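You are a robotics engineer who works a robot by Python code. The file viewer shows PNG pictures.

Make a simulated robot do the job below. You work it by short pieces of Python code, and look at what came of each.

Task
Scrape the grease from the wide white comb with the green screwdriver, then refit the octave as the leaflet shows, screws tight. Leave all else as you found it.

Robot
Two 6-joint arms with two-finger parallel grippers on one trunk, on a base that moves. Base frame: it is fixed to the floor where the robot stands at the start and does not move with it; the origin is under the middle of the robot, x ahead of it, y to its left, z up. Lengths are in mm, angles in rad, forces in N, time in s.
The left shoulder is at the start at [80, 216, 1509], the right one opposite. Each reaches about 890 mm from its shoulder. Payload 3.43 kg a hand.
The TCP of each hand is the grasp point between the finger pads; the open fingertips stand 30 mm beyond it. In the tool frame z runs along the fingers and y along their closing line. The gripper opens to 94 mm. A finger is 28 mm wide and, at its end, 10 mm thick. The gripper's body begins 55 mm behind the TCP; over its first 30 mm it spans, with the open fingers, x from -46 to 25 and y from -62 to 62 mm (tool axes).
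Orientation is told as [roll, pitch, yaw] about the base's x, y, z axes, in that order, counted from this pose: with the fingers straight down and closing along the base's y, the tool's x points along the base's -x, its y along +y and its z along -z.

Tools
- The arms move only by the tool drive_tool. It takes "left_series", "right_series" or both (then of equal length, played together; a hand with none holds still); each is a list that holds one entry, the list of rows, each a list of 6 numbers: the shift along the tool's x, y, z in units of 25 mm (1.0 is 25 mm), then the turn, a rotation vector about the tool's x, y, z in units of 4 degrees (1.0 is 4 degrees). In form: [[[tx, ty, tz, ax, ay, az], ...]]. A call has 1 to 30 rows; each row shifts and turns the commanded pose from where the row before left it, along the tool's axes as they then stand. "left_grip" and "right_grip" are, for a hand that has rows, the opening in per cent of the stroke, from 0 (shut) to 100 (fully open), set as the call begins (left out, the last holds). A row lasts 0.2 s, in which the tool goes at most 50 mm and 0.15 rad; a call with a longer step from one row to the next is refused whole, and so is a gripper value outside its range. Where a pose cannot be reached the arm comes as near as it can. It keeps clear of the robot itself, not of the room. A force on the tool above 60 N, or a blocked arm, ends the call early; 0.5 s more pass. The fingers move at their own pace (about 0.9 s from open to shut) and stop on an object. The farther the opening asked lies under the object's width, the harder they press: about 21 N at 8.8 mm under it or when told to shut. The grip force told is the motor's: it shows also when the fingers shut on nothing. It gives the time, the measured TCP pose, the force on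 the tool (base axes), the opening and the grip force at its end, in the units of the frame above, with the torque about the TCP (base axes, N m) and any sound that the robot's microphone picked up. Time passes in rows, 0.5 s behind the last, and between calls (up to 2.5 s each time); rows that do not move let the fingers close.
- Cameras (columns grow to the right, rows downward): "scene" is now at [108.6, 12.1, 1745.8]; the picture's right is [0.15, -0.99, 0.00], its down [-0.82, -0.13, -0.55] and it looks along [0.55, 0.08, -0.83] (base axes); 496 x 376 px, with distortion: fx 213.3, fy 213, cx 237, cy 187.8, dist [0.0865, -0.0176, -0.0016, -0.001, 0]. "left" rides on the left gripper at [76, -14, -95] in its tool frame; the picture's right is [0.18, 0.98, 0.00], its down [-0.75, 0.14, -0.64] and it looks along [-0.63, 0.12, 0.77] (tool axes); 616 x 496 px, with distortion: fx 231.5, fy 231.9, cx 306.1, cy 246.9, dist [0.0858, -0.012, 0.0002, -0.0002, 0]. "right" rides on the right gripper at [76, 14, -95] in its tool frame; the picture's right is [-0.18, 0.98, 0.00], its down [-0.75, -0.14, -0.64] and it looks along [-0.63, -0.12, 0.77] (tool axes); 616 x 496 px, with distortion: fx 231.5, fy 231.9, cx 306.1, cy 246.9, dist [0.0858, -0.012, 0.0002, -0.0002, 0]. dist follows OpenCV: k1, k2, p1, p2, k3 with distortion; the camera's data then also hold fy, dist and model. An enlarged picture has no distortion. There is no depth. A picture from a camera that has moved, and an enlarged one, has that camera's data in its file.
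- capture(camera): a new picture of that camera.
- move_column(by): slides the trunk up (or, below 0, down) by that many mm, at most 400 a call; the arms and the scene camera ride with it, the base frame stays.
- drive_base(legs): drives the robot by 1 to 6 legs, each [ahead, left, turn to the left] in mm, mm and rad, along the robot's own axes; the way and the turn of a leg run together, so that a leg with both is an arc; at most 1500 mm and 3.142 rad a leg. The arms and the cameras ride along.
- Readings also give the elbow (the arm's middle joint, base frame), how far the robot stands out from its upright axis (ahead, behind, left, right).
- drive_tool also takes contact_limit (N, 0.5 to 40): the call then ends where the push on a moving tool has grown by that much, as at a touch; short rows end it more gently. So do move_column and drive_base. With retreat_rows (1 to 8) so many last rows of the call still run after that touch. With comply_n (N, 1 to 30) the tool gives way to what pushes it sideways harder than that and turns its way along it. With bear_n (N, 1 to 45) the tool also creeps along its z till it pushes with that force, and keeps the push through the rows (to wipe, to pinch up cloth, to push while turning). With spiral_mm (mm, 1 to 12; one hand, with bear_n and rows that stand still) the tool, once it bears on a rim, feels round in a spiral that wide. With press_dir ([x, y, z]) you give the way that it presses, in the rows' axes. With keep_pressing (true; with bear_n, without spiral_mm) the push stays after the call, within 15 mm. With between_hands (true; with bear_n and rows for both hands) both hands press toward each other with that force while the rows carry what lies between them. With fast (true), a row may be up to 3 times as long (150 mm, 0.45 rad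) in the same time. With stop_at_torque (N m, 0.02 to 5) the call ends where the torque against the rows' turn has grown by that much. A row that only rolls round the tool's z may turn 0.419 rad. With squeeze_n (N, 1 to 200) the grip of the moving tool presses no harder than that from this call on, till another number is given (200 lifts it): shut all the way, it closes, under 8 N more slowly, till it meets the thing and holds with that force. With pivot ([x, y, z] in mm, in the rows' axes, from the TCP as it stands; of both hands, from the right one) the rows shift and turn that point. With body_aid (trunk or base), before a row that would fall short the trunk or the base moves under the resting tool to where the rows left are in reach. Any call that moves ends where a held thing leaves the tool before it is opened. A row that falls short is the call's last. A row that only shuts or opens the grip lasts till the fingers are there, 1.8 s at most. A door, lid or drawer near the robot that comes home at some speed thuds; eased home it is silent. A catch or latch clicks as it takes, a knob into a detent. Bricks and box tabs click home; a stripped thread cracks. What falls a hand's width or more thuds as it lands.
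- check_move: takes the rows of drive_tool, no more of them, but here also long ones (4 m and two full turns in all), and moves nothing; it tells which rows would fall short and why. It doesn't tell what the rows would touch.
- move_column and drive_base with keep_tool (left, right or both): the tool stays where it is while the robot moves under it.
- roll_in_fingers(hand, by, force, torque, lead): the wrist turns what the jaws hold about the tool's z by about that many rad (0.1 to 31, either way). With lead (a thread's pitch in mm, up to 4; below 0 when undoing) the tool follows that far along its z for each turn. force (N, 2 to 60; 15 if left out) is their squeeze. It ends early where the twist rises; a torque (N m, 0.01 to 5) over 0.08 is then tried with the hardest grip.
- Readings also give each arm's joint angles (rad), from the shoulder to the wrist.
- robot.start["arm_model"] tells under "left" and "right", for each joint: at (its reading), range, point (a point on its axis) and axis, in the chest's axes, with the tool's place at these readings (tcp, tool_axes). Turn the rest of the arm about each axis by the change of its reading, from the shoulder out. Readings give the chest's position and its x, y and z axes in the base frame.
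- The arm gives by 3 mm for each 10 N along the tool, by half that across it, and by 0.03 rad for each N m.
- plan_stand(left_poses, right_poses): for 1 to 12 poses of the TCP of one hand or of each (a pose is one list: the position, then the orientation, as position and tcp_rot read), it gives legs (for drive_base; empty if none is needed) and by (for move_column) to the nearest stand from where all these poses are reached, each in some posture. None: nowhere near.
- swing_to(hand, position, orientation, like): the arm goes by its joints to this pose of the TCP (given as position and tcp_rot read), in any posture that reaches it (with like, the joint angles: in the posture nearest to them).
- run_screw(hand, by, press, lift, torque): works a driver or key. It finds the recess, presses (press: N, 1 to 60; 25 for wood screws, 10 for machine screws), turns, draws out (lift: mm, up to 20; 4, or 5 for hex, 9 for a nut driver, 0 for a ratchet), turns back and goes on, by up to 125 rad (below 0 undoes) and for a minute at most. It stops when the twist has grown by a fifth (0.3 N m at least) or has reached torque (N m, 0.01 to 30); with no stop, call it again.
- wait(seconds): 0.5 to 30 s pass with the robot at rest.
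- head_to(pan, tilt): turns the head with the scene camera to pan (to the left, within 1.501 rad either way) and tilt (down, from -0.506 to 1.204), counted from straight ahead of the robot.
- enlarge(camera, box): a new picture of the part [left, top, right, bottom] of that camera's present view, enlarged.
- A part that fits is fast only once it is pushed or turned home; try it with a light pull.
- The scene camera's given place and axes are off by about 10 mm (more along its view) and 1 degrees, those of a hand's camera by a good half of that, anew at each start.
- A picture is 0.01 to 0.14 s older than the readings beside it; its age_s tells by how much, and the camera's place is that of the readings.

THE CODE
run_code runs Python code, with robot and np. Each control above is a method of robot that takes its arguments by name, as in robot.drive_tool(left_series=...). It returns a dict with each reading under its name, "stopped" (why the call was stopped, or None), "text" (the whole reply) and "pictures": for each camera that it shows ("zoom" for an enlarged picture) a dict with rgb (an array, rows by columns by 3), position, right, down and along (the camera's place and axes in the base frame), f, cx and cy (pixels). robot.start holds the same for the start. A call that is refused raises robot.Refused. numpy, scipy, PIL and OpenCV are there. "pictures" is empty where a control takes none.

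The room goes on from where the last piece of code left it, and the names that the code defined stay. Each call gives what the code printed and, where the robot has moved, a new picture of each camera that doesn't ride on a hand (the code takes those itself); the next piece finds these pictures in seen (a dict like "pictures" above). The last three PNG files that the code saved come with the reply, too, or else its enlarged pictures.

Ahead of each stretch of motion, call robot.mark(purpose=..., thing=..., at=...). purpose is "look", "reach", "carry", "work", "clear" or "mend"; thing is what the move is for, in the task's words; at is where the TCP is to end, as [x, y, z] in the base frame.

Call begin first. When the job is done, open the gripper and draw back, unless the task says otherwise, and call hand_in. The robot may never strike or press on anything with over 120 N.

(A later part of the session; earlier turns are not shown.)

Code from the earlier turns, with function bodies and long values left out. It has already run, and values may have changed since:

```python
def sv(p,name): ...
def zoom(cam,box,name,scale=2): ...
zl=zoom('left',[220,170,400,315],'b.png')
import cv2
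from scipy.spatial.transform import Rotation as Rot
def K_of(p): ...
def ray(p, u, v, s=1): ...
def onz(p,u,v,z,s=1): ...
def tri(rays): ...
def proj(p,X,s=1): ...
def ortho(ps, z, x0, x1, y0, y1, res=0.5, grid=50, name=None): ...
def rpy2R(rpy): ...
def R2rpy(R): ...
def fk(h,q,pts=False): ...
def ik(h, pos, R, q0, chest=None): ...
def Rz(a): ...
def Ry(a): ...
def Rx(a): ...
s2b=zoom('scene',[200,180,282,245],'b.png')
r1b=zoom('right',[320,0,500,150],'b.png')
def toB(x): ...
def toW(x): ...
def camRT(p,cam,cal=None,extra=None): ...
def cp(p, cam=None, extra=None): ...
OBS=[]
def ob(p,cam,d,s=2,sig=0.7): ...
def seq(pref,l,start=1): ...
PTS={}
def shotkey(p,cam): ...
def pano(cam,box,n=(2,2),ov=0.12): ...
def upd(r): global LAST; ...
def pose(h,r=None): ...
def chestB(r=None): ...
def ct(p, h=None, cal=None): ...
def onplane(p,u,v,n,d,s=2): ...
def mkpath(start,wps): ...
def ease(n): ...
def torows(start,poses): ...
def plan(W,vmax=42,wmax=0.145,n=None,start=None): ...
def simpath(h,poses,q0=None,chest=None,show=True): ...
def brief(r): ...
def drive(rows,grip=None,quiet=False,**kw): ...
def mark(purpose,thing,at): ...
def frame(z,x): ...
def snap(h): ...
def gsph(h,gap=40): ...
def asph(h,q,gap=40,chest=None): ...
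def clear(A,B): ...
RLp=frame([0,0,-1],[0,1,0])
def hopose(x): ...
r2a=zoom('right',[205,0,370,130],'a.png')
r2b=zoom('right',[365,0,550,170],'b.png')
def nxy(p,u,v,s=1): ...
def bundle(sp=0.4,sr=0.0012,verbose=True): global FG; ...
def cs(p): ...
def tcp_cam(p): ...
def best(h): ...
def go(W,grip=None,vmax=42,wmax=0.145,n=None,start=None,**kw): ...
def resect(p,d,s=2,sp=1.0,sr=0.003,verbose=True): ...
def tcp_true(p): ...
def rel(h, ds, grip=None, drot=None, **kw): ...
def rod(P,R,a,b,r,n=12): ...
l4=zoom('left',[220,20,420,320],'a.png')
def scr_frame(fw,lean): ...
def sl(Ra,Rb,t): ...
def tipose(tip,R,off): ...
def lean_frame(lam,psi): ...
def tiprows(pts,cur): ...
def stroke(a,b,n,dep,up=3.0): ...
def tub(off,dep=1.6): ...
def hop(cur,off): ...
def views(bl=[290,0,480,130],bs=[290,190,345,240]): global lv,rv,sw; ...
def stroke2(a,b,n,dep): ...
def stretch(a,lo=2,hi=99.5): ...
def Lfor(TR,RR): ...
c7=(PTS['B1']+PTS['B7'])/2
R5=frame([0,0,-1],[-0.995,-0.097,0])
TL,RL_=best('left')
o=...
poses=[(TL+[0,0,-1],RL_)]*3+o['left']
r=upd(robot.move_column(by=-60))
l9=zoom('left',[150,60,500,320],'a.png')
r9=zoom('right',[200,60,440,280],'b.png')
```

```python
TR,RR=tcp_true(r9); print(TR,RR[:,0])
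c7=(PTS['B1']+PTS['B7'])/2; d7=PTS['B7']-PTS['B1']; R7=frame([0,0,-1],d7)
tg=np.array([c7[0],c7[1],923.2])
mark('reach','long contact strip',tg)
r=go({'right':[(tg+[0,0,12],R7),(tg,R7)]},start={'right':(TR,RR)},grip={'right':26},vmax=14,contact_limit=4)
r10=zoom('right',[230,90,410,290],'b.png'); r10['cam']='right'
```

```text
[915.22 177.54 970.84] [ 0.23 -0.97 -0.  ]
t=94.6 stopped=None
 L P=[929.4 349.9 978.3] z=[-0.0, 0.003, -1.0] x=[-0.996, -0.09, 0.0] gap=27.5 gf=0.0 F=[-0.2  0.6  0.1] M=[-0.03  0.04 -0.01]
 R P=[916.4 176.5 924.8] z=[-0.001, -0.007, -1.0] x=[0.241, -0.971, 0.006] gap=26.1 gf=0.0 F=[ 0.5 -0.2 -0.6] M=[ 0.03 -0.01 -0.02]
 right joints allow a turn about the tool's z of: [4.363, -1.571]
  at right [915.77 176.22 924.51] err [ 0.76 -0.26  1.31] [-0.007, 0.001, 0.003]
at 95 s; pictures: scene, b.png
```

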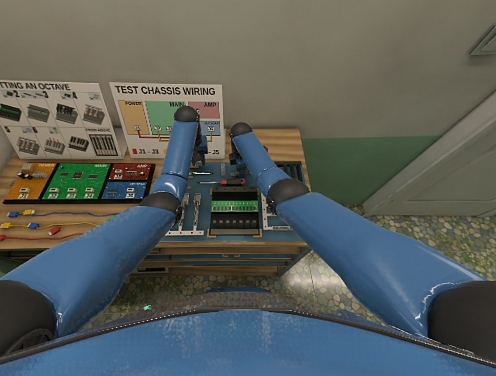

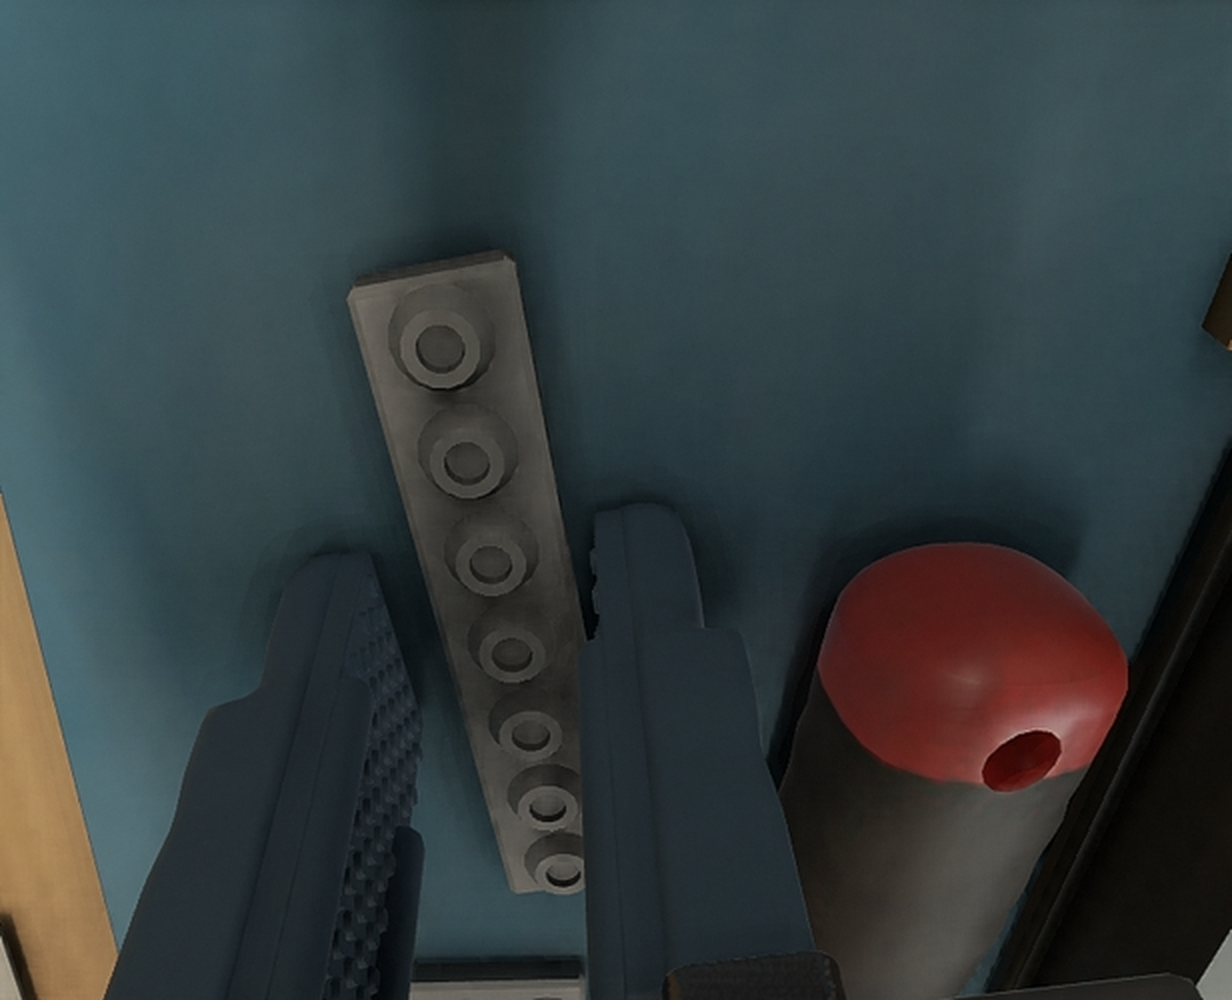

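```python
resect(r10,seq('B',[(563,873),(547,807),(530,734),(511,653),(490,563),(466,461),(440,347)]))
TR,RR=tcp_true(r10); print(TR)
r=rel('right',[[-0.6,0,-1.6],[0,0,0],[0,0,0],[0,0,0]],grip=0)
r10=zoom('right',[230,90,410,290],'b.png'); r10['cam']='right'
```

```text
resect [-0.87  0.14  1.36] [ 1.16 -0.41 -1.41] res [ 0.28 -0.39  0.33 -0.66 -0.25 -0.26 -0.37  0.32  0.19  0.12 -0.04  0.77
 -0.2  -0.09]
[916.36 177.02 923.33]
t=95.4 stopped=None
 L P=[929.3 349.8 978.4] z=[-0.0, 0.003, -1.0] x=[-0.996, -0.09, 0.0] gap=27.5 gf=0.1 F=[ 0.3  1.  -0.8] M=[-0.02  0.05  0.03]
 R P=[916.9 176.8 922.7] z=[-0.001, -0.007, -1.0] x=[0.24, -0.971, 0.006] gap=17.0 gf=21.2 F=[ 0.8  0.9 -0.4] M=[-0.03 -0.04  0.03]
 right joints allow a turn about the tool's z of: [4.363, -1.571]
  at [916.54 176.71 921.55]
at 95 s; pictures: scene, b.png
```

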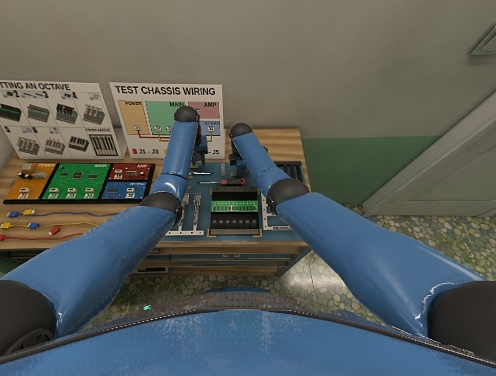

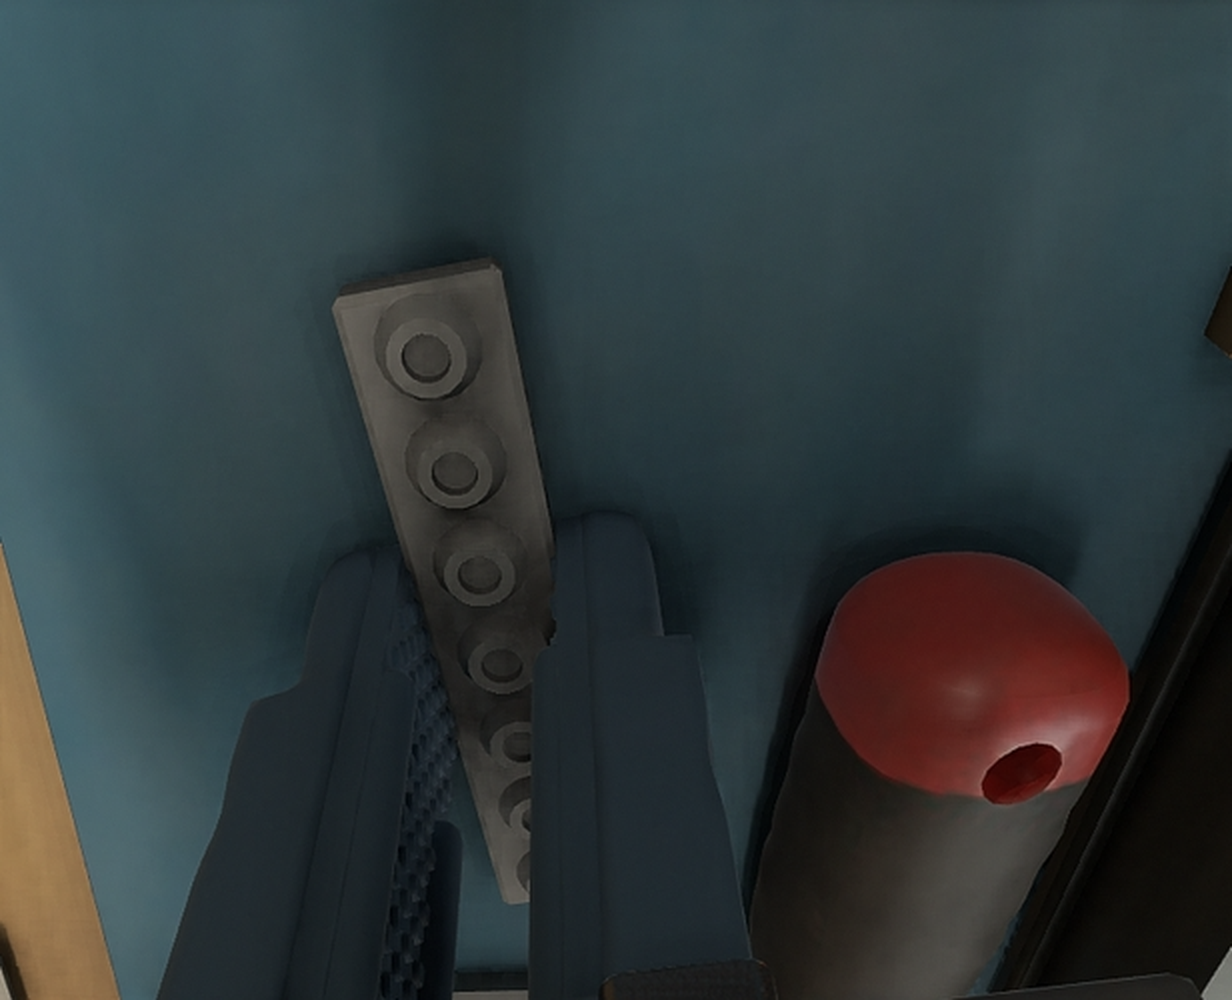

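```python
q=ct(r10)
ds=np.array([onplane(q,*c,[0,0,1],21.1) for c in[(426,356),(455,471),(479,574),(502,664)]]); print(ds)
e7=[onplane(q,*c,[0,0,1],25.3) for c in[(333,308),(503,272),(506,903)]]; print(e7)
s7_R=np.array([ds[3][0],0,21.1])
seat7=np.array([735.0,165.5,922.1]); Rs7=frame([0,0,-1],[0.004,-1,0])
hov7=seat7+[0,0,38]-Rs7@np.array([s7_R[0],0,0])
c5=(PTS['A1']+PTS['A5'])/2; R5=frame([0,0,-1],PTS['A1']-PTS['A5'])
def sync(W,delay={},st=None,**kw):
    st=st or {h:best(h) for h in W}
    o={h:[st[h]]*delay.get(h,0)+plan({h:W[h]},start=st,**kw.get(h,{}))[0][h] for h in W}
    n=max(len(v) for v in o.values())
    for h in o: o[h]=o[h]+[o[h][-1]]*(n-len(o[h]))
    return st,o
def check(o,gaps=(30,30),every=False):
    QL=simpath('left',o['left']);QR=simpath('right',o['right'])
    c=[round(clear(asph('left',a,gaps[0]),asph('right',b,gaps[1]))) for a,b in zip(QL,QR)]; print('clear',c); return QL,QR
def run(st,o,grip=None,**kw):
    r=drive({h:torows(st[h],o[h]) for h in o},grip,**kw)
    for h in o:
        P,R=best(h); print('  at',h,P,'err',P-o[h][-1][0],np.round(Rot.from_matrix(R@o[h][-1][1].T).as_rotvec(),3).tolist())
    return r
TR,RR=best('right')
W={'right':[(TR+[0,0,25],RR),(np.array([880,172,985.]),sl(RR,Rs7,0.3)),(np.array([790,166,988.]),Rs7),(hov7+[0,0,12],Rs7),(hov7,Rs7)],'left':[(np.array([c5[0],c5[1],960.]),R5)]}
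st,o=sync(W,delay={'left':6},right=dict(vmax=30),left=dict(vmax=25))
_=check(o)
```

```text
[[38.88  0.19 21.1 ]
 [25.91  0.24 21.1 ]
 [12.74  0.05 21.1 ]
 [-0.27  0.12 21.1 ]]
[array([44.  , -8.79, 25.3 ]), array([44.38,  9.32, 25.3 ]), array([-46.5 ,  -8.91,  25.3 ])]
left rows 13 worst 0.0 max dq 0.06 end [-0.25  0.71  0.    0.88  0.   -1.59  0.35] | min [-0.25  0.62  0.    0.88 -0.   -1.71  0.18] max [-0.09  0.71  0.    1.09  0.   -1.59  0.35]
right rows 13 worst 0.0 max dq 0.2 end [-0.49  0.18  0.    1.72  0.   -1.9  -1.08] | min [-0.49  0.18  0.    0.69 -0.01 -1.95 -1.45] max [-0.36  0.75  0.    1.75  0.   -1.45 -1.08]
clear [53, 53, 54, 54, 58, 66, 68, 51, 34, 32, 36, 36, 37]
at 95 s; pictures: none, as the robot has not moved
```

```python
mark('carry','long contact strip',hov7-[0,0,8])
r=run(st,o)
r11=zoom('right',[230,90,410,290],'b.png'); r11['cam']='right'
l11=zoom('left',[220,90,400,290],'a.png'); l11['cam']='left'
```

```text
t=98.4 stopped=None
 L P=[934.3 253.8 960.1] z=[-0.001, -0.001, -1.0] x=[-0.995, -0.103, 0.001] gap=27.5 gf=0.0 F=[-0.3  0.1  0.5] M=[ 0.02  0.01 -0.01]
 R P=[735.  164.8 961.8] z=[-0.001, 0.007, -1.0] x=[0.006, -1.0, -0.007] gap=17.0 gf=20.7 F=[-0.1 -0.8 -0.1] M=[0.   0.02 0.  ]
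 left joints allow a turn about the tool's z of: [3.316, -2.618] / right joints allow a turn about the tool's z of: [4.014, -1.92]
  at right [734.05 164.22 960.46] err [-0.96 -1.02  0.36] [0.008, 0.0, 0.001]
  at left [933.32 254.43 959.55] err [ 0.4   0.43 -0.45] [-0.001, 0.0, 0.006]
at 98 s; pictures: scene, b.png, a.png
```

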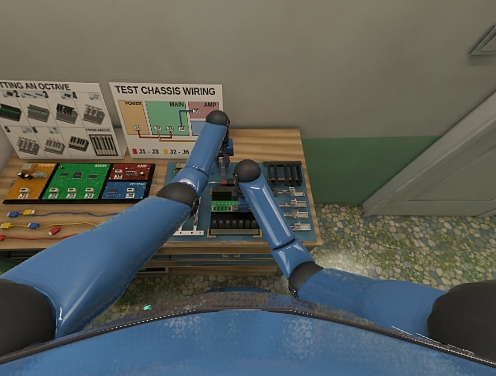

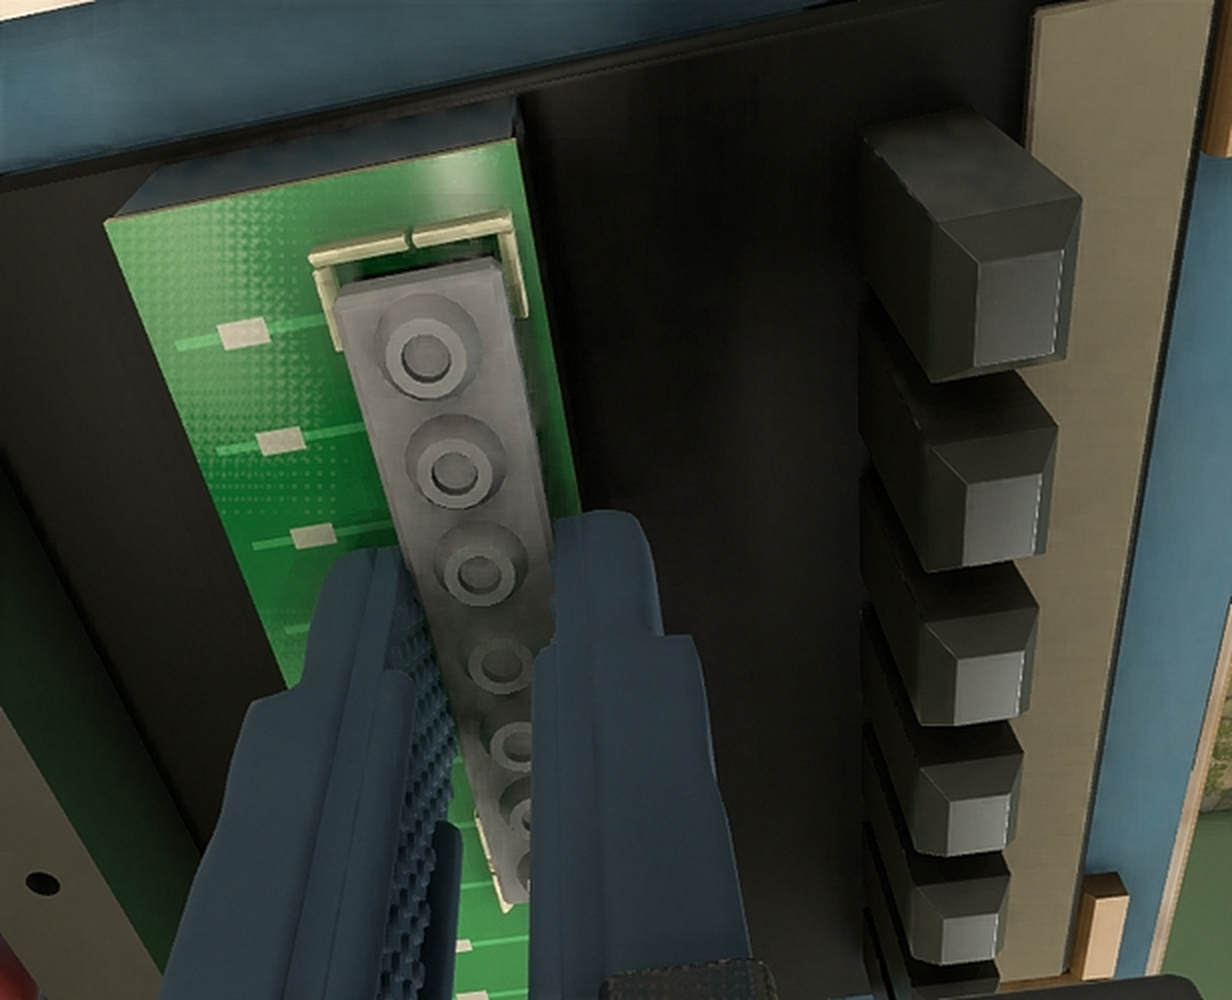

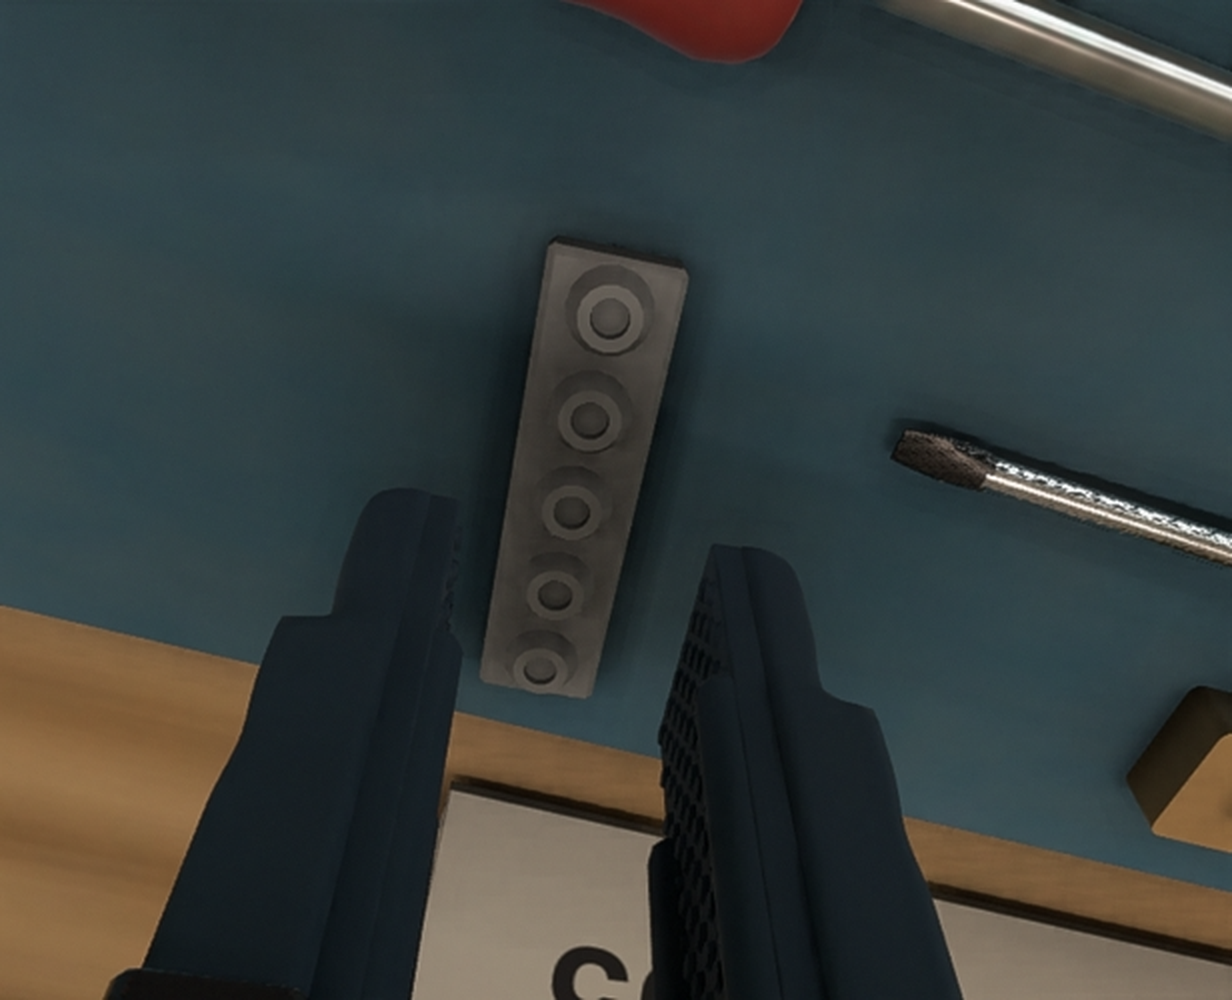

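```python
print({k:proj(cp(r11),PTS[k],2)[0] for k in['H2','H3','D4','D5','D9','D12']})
rz=zoom('right',[260,120,340,185],'a.png'); rz['cam']='right'
ob(r11,'right',{'D12':(244,333),'D11':(280,441),'D10':(313,535),'pBR':(104,221),'pFR':(516,139),'H2':(43,883),'g7':(1019,307),'g6':(1003,520),'g5':(989,688),'g4':(979,825),'g3':(970,938)})
ob(l4,'left',{'g7':(1016,366),'g6':(1051,436),'g5':(1088,503),'g4':(1127,574),'g3':(1169,645),'g2':(1212,720)})
ob(s2b,'scene',seq('g',[(208,545),(279,545),(350,544),(422,544),(493,544),(564,544),(636,544)]))
ob(zl,'left',{'g7':(207,677),'g6':(345,672),'g5':(479,669),'g4':(612,666),'g3':(744,663),'g2':(875,660)},sig=1.2)
sd=bundle()
for k in['g2','g3','g4','g5','g6','g7','D12','D10','pBR','pFR']: print(k,PTS[k])
TR,RR=tcp_true(r11); print(TR,RR[:,0],RR[:,2])
print('strip',[TR+RR@np.array([x,0.1,29.8]) for x in(44.4,-45.6)])
ortho([cs(r11)],925.3,715,760,105,150,res=0.05,grid=5,name='b.png')
```

```text
{'H2': array([ 41.73, 890.08]), 'H3': array([-88.98, 690.71]), 'D4': array([452.93, 951.39]), 'D5': array([433.79, 895.93]), 'D9': array([340.62, 628.28]), 'D12': array([239.23, 341.54])}
rms 0.5606021338204098 fingers [13.49  1.07 29.68] res [-0.87  0.26  1.28 -0.72 -0.08  1.93  1.77 -0.94  0.87 -0.65 -1.22  0.97
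 -1.08  0.54  0.61  0.41  0.67  0.02 -0.16 -0.67 -0.07 -0.59]
left [ 3.73 -0.01  2.05] [ 9.37 -0.43 -2.83] sd [0.23 0.39 0.47] [1.31 1.19 0.96]
right [ 5.04 -1.5  -9.27] [-9.53  5.22 -2.73] sd [0.24 0.41 0.44] [1.45 1.13 0.95]
scene [-1.53  7.12 12.99] [ 6.16 -5.98 -2.1 ] sd [1.49 1.68 1.03] [1.85 1.66 1.31]
  outlier s7b right [ 1.2  -2.76]
  shot left [ 420.  302. 1148.] [ 0.08 -0.85  0.65] [ 2.43 -0.74 -0.5 ]
  shot left [ 584.  632. 1146.] [-0.1   0.11 -0.35] [-0.41 -0.28 -0.98]
  shot left [ 709.  207. 1071.] [ 0.26 -0.13  0.06] [0.09 0.42 0.06]
  shot left [ 752.  429. 1177.] [ 0.05 -0.07  0.06] [-0.1   1.27  1.12]
  shot left [ 760.  510. 1074.] [-0.03 -0.53  0.31] [ 0.2  -0.04  0.24]
  shot left [ 776.  657. 1068.] [-0.08  0.08 -0.22] [-0.11 -0.45  0.14]
  shot right [ 556.  -89. 1223.] [ 0.3   0.09 -0.05] [-0.34  0.95 -0.22]
  shot right [ 652.  -38. 1135.] [ 0.07 -0.26 -0.05] [0.61 0.15 0.13]
  shot right [ 664.  186. 1185.] [-0.24  0.37 -0.55] [-0.54 -0.29  0.46]
  shot right [ 683.  244. 1054.] [-0.25  0.61  0.04] [-0.85 -0.22 -0.25]
  shot right [ 804.  281. 1224.] [ 0.04 -0.25  0.12] [ 0.46 -0.49 -0.79]
  shot right [ 873.  300. 1065.] [-0.9   0.5  -0.25] [-0.68 -1.25  0.02]
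  shot scene [  99.   64. 1766.] [ 0.01  0.   -0.04] [-0.04 -0.04  0.17]
  shot scene [ 342.  268. 1741.] [-0.02  0.01  0.05] [ 0.07  0.01 -0.18]
g2 [674.18 247.62 942.18]
g3 [674.57 224.58 941.61]
g4 [674.69 201.28 941.34]
g5 [674.81 177.71 941.21]
g6 [674.82 154.09 941.21]
g7 [675.1 130.  941.9]
D12 [756.97 125.61 922.16]
D10 [756.94 152.38 922.08]
pBR [767.93 111.36 922.14]
pFR [722.03 111.3  921.32]
[734.03 164.47 960.33] [ 0.   -1.   -0.01] [ 0.    0.01 -1.  ]
strip [array([734.15, 120.33, 930.15]), array([733.74, 210.32, 930.92])]
at 98 s; pictures: a.png, b.png
```

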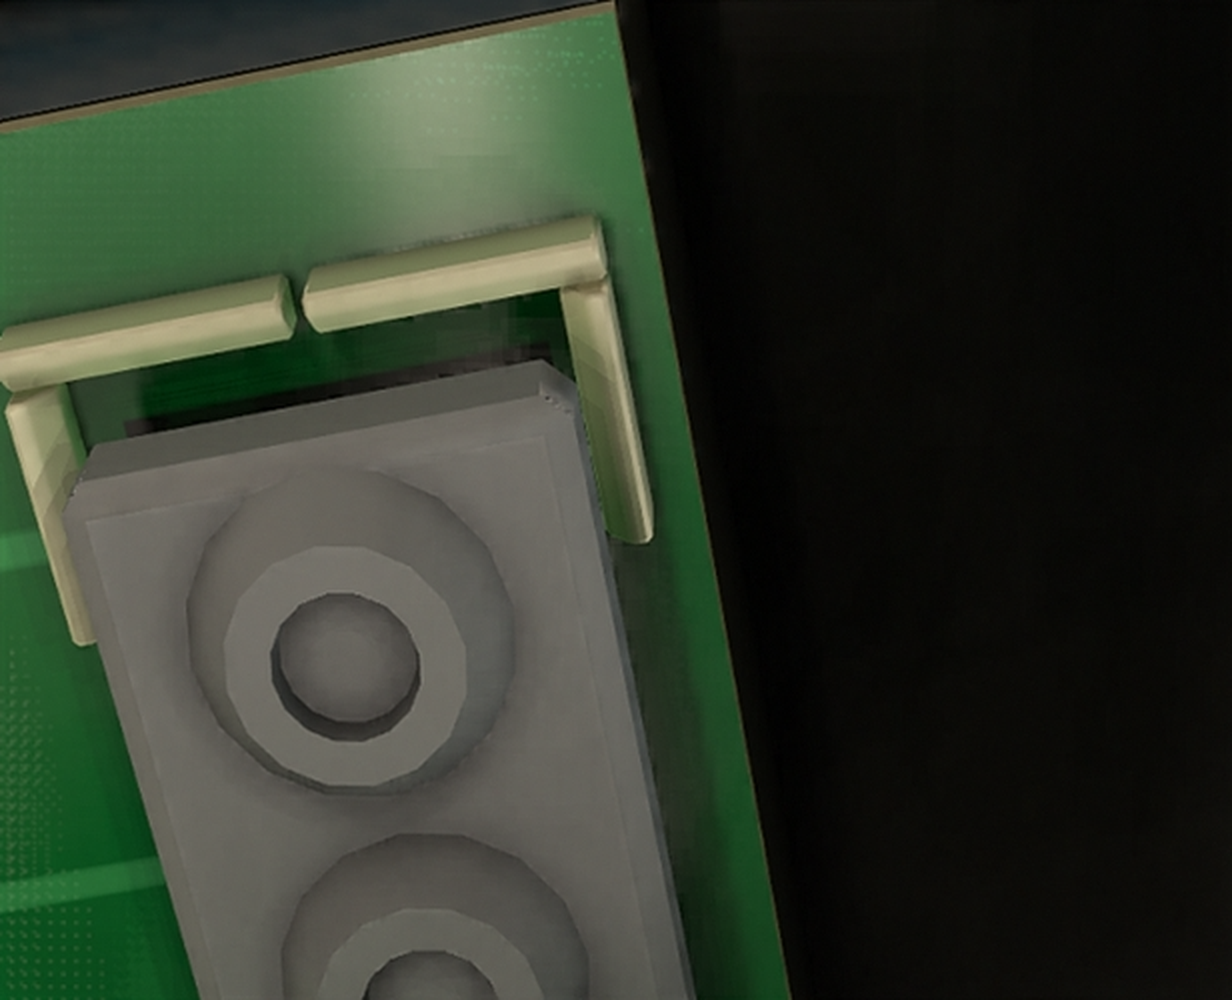

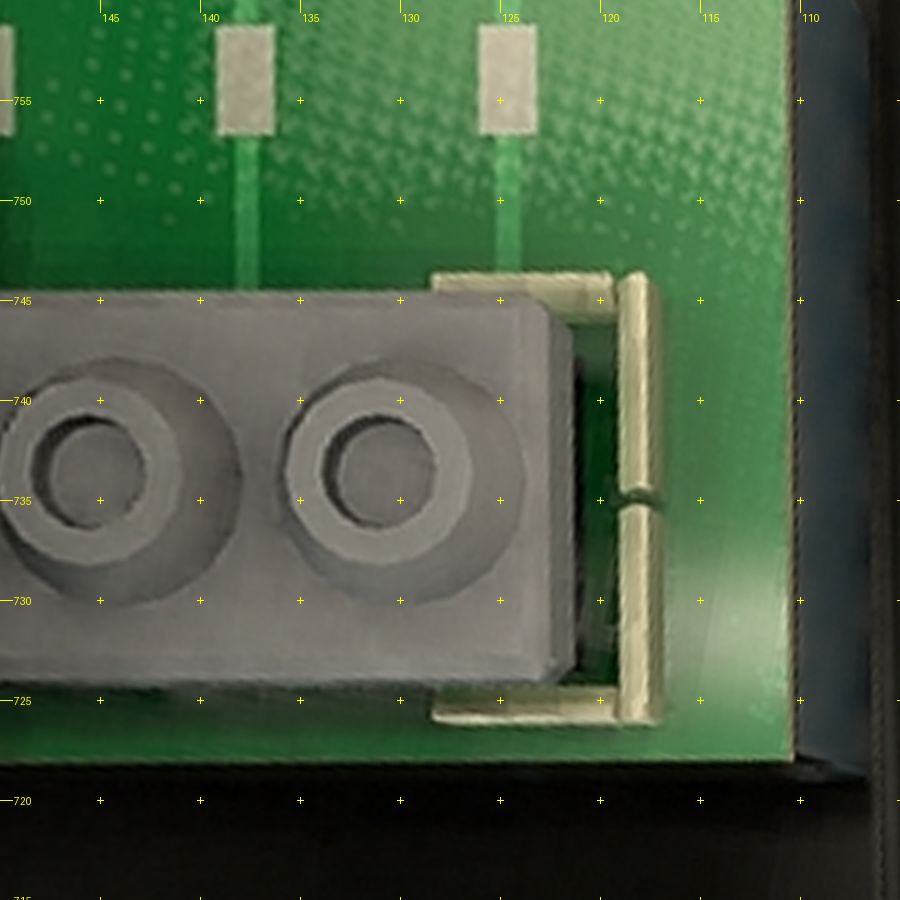

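```python
r=rel('right',[[1.1,0.1,-3.3]],drot=[[-0.005,0,0]])
r11=zoom('right',[230,90,410,290],'b.png'); r11['cam']='right'
def autoD(p,keys,s=1):
    # centroid of the pale diodes near their predicted places
    out={}; im=p['rgb'].astype(float); q=cp(p)
    for k in keys:
        c=proj(q,PTS[k])[0]; rad=np.linalg.norm(proj(q,PTS[k]+[0,5.0,0])[0]-c)*1.3
        yy,xx=np.mgrid[:im.shape[0],:im.shape[1]]
        m=((xx-c[0])**2+(yy-c[1])**2<(rad*1.3)**2)&(im[...,0]>0.9*im[...,1])&(im[...,0]>110)
        n,lab,stt,cen=cv2.connectedComponentsWithStats(m.astype(np.uint8))
        if n<2: continue
        i=1+np.argmax(stt[1:,4]); out[k]=tuple((cen[i]+0.5)*2-0.5)
    return out
dd=autoD(r11,['D12','D11','D10']); print(dd)
```

```text
t=98.9 stopped=None
 L P=[934.2 253.9 960. ] z=[-0.002, -0.002, -1.0] x=[-0.995, -0.101, 0.002] gap=27.5 gf=0.0 F=[-0.1 -0.3 -1.6] M=[0.03 0.   0.  ]
 R P=[734.8 164.  958.6] z=[-0.001, -0.003, -1.0] x=[0.005, -1.0, 0.003] gap=17.0 gf=21.2 F=[ 0.5  0.5 -0.7] M=[-0.01  0.01 -0.03]
 right joints allow a turn about the tool's z of: [4.014, -1.92]
  at [735.91 163.36 957.86]
{'D12': (np.float64(249.38079470198676), np.float64(344.28145695364236)), 'D11': (np.float64(286.4377777777778), np.float64(452.93555555555554)), 'D10': (np.float64(314.8255813953488), np.float64(548.6705426356589))}
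at 99 s; pictures: scene, b.png
```

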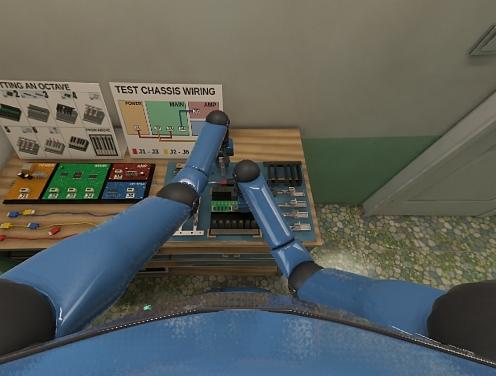

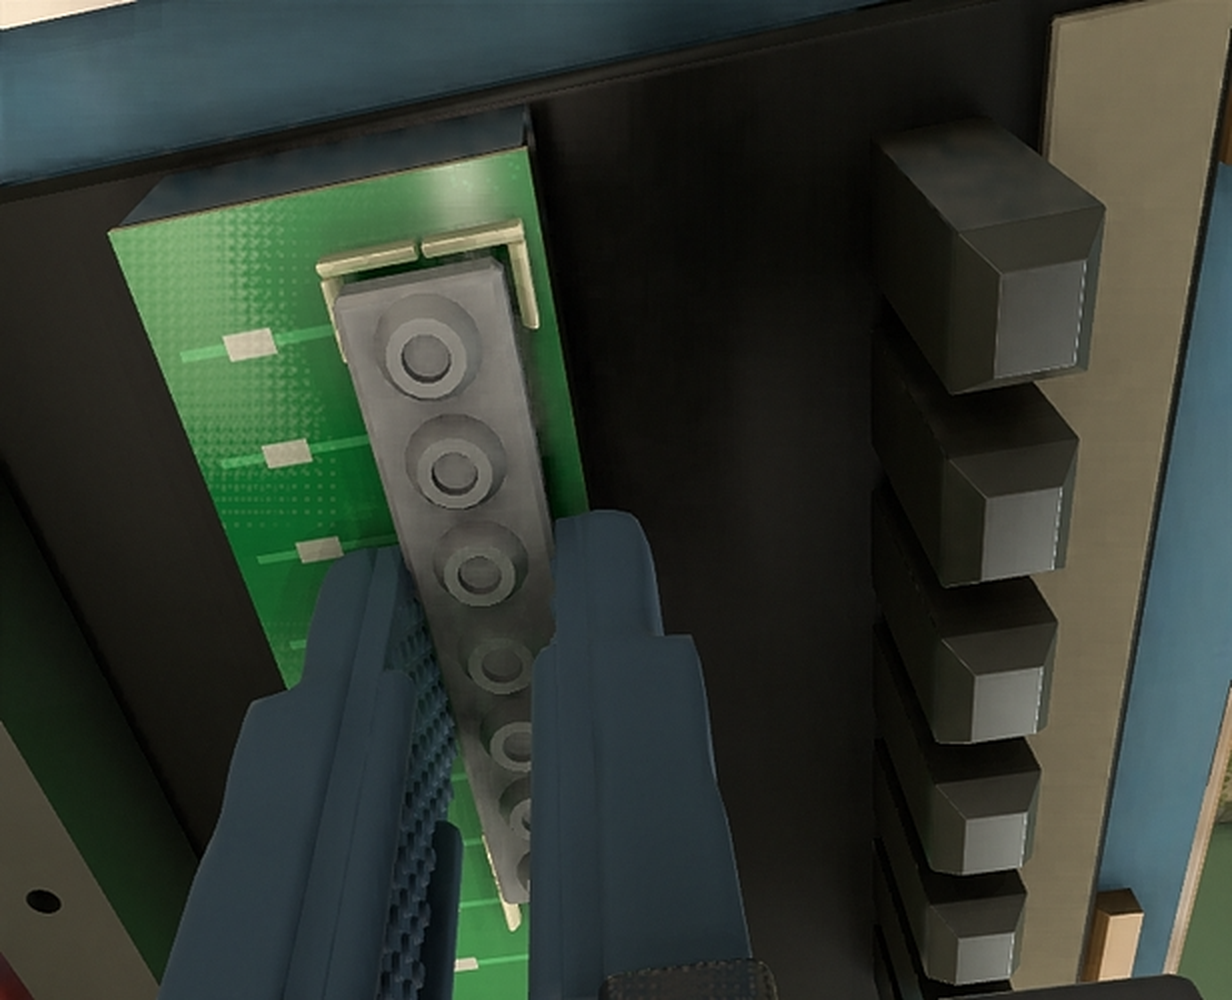

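```python
resect(r11,{'D12':(249.4,344.3),'D11':(286.4,453),'D10':(319,549),'pBR':(108,232),'pFR':(527,146),'H2':(44,901),'g7':(1041,319),'g6':(1022,534),'g5':(1006,703),'g4':(994,842),'g3':(985,957)})
TR,RR=tcp_true(r11); print(TR,RR[:,0],RR[:,2])
print('strip',[TR+RR@np.array([x,0.1,29.8]) for x in(44.4,-45.6)])
```

```text
resect [1.19 0.12 0.99] [-3.06  0.85 -0.8 ] res [ 0.19  0.09  0.05  0.45  0.15  0.05 -0.07 -0.26  0.78  0.78 -0.23  0.17
 -0.02 -1.3  -0.46 -0.3  -0.26  0.54  0.04  0.22 -0.13 -0.11]
[735.3  164.35 957.12] [ 0.01 -1.   -0.  ] [-0.  0. -1.]
strip [array([735.34, 119.96, 927.31]), array([734.89, 209.96, 927.34])]
at 99 s; pictures: none, as the robot has not moved
```

```python
r=rel('right',[[0,0.4,-1.5],[0,0,-1.5],[0,0,-1.5],[0,0,-1.2],[0,0,-1]],contact_limit=3)
r11=zoom('right',[230,90,410,290],'b.png'); r11['cam']='right'
```

```text
t=100.3 stopped=stopped in row 4 (right hand): the force on the tool changed by as much as was asked; the commanded pose now lies on the row's line, as far along as the tool got
 L P=[933.9 253.6 960.2] z=[-0.002, -0.002, -1.0] x=[-0.995, -0.101, 0.002] gap=27.5 gf=0.1 F=[-0.5  0.4 -0.2] M=[-0.   -0.01  0.01]
 R P=[736.2 164.6 954.9] z=[-0.001, -0.001, -1.0] x=[0.003, -1.0, 0.001] gap=17.0 gf=21.2 F=[-1.1 -0.8  0.1] M=[-0.03  0.06  0.01]
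 right joints allow a turn about the tool's z of: [4.014, -1.92] / stopped in row 4 (right hand): the force on the tool changed by as much as was asked; the commanded pose now lies on the row's line, as far along as the tool got
  at [735.57 166.23 954.56]
at 100 s; pictures: scene, b.png
```

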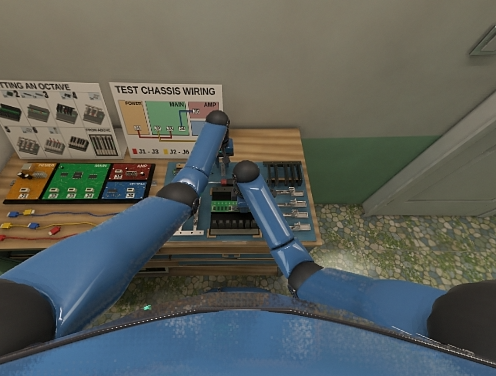

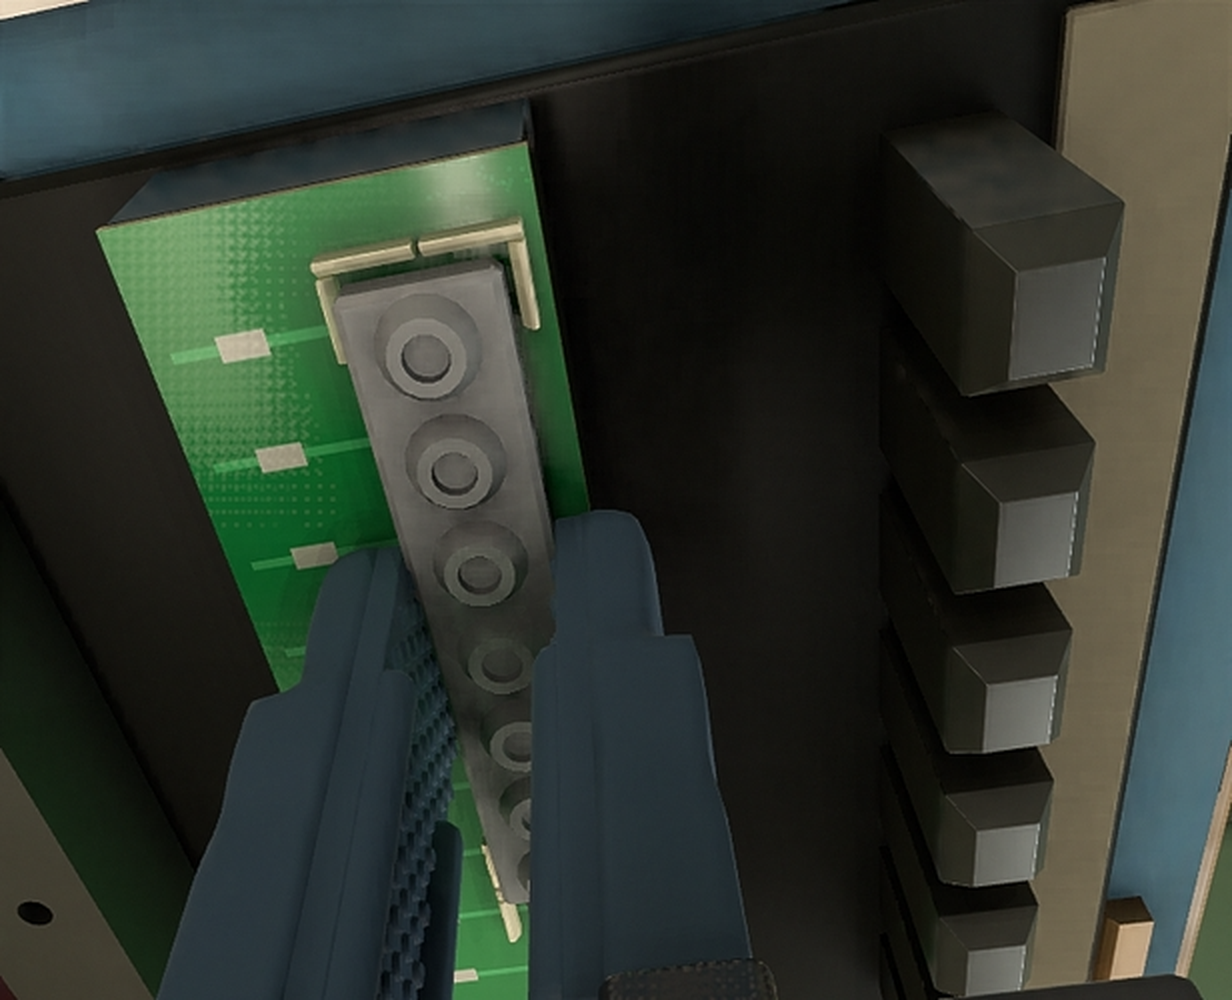

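```python
resect(r11,{'D12':(242,345),'D11':(281,457),'D10':(315,555),'pBR':(97,231),'pFR':(526,142),'H2':(35,913),'g7':(1058,319),'g6':(1038,539),'g5':(1020,712),'g4':(1007,853),'g3':(996,970)})
TR,RR=tcp_true(r11); print(TR,RR[:,0],RR[:,2])
print('strip',[TR+RR@np.array([x,0.1,29.8]) for x in(44.4,-45.6)])
rz=zoom('right',[300,220,360,290],'a.png'); rz['cam']='right'
sz=zoom('scene',[205,190,245,220],'b.png'); sz['cam']='scene'
```

```text
resect [-0.57 -1.71 -0.08] [-0.88 -0.14  1.12] res [ 0.39  0.52 -0.02  0.43  0.02  0.03 -0.59 -0.65  1.44  0.04  0.7   0.16
  0.09 -1.94 -1.17  0.07 -0.64  0.83 -0.44  0.8   0.18  0.12]
[735.64 165.58 953.45] [ 0. -1. -0.] [-0.  0. -1.]
strip [array([735.61, 121.18, 923.64]), array([735.36, 211.18, 923.65])]
at 100 s; pictures: a.png, b.png
```

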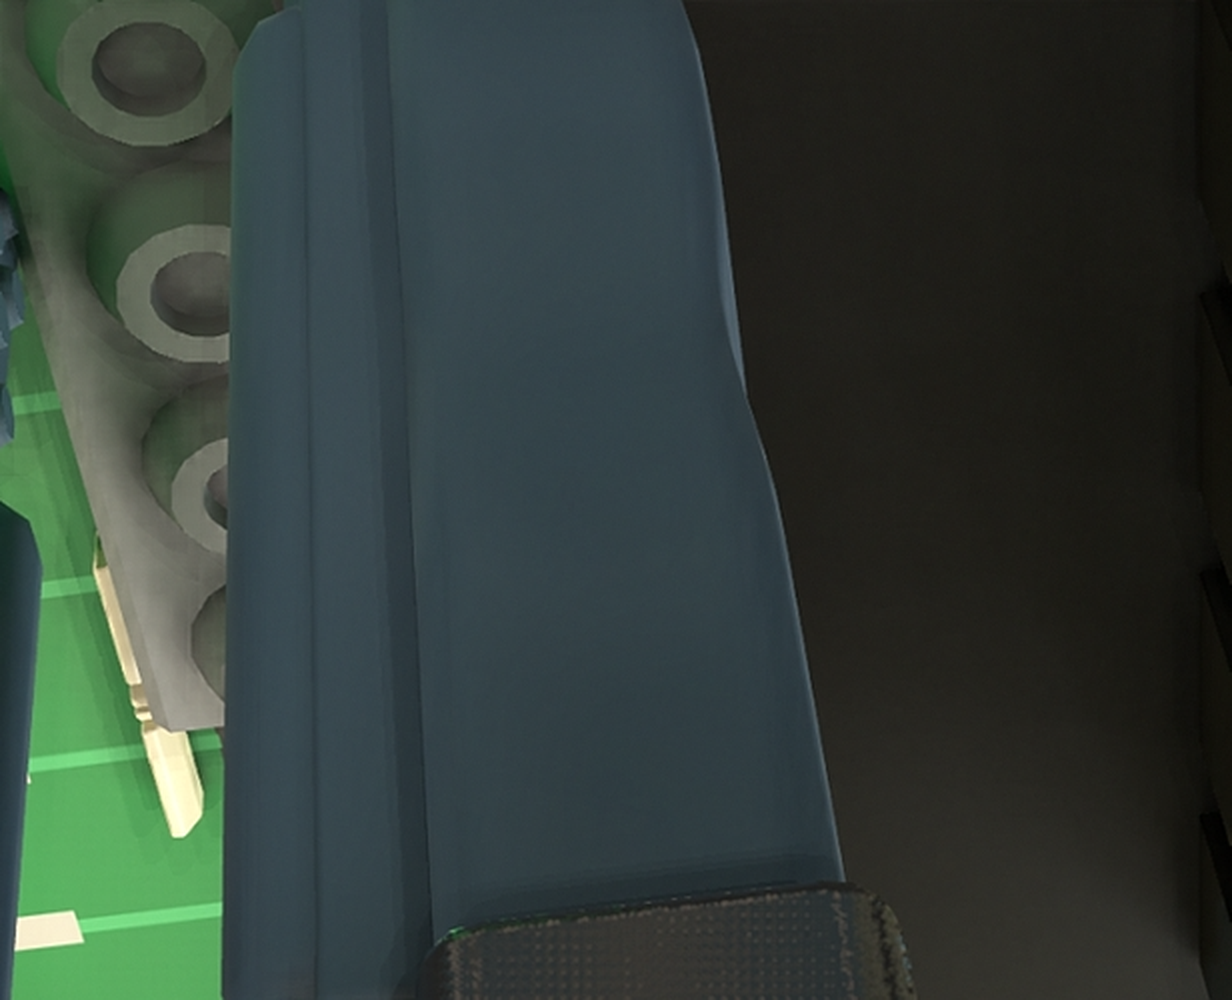

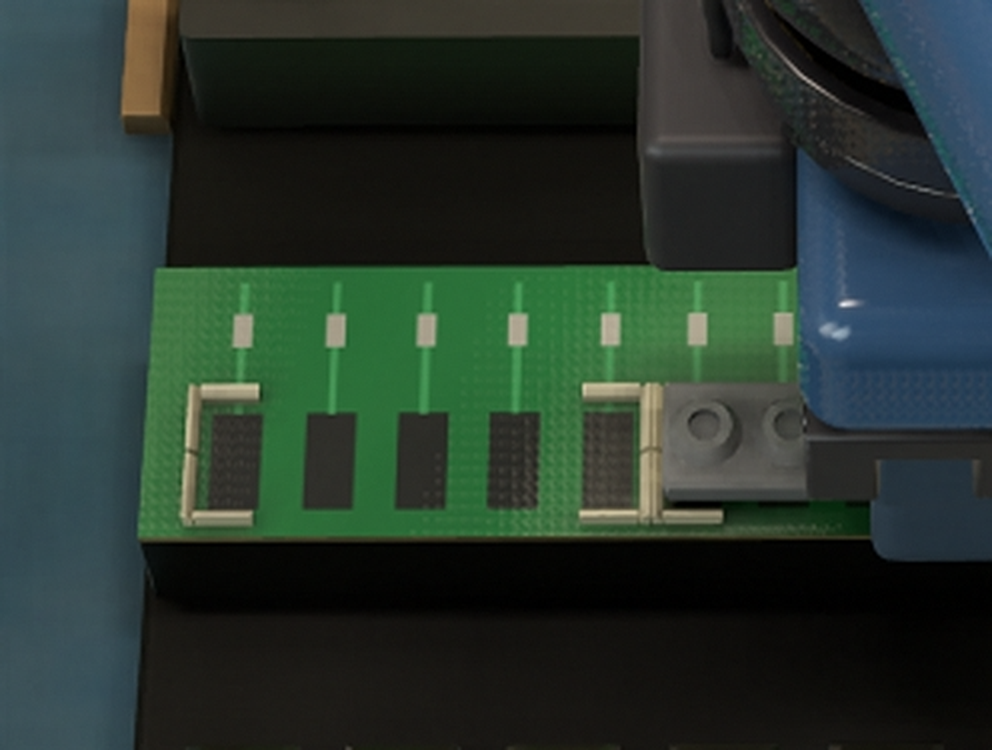

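```python
r=rel('right',[[-0.5,-0.6,0],[0,0,-1.2],[0,0,-1.0],[0,0,-1.0]],contact_limit=4)
r11=zoom('right',[230,90,410,290],'a.png'); r11['cam']='right'
sz=zoom('scene',[205,190,245,220],'b.png'); sz['cam']='scene'
```

```text
t=101.8 stopped=stopped in row 4 (right hand): the force on the tool changed by as much as was asked; the commanded pose now lies on the row's line, as far along as the tool got
 L P=[934.6 253.8 959.8] z=[-0.002, -0.002, -1.0] x=[-0.995, -0.101, 0.002] gap=27.5 gf=0.0 F=[-0.9 -0.1  0.2] M=[-0.02 -0.02  0.01]
 R P=[736.5 164.6 952.4] z=[-0.001, -0.004, -1.0] x=[0.003, -1.0, 0.004] gap=17.0 gf=21.0 F=[ 2.6  1.4 -1.6] M=[-0.09 -0.01  0.02]
 right joints allow a turn about the tool's z of: [4.014, -1.92] / heard: snap / stopped in row 4 (right hand): the force on the tool changed by as much as was asked; the commanded pose now lies on the row's line, as far along as the tool got
  at [735.32 164.53 953.16]
at 102 s; pictures: scene, a.png, b.png
```

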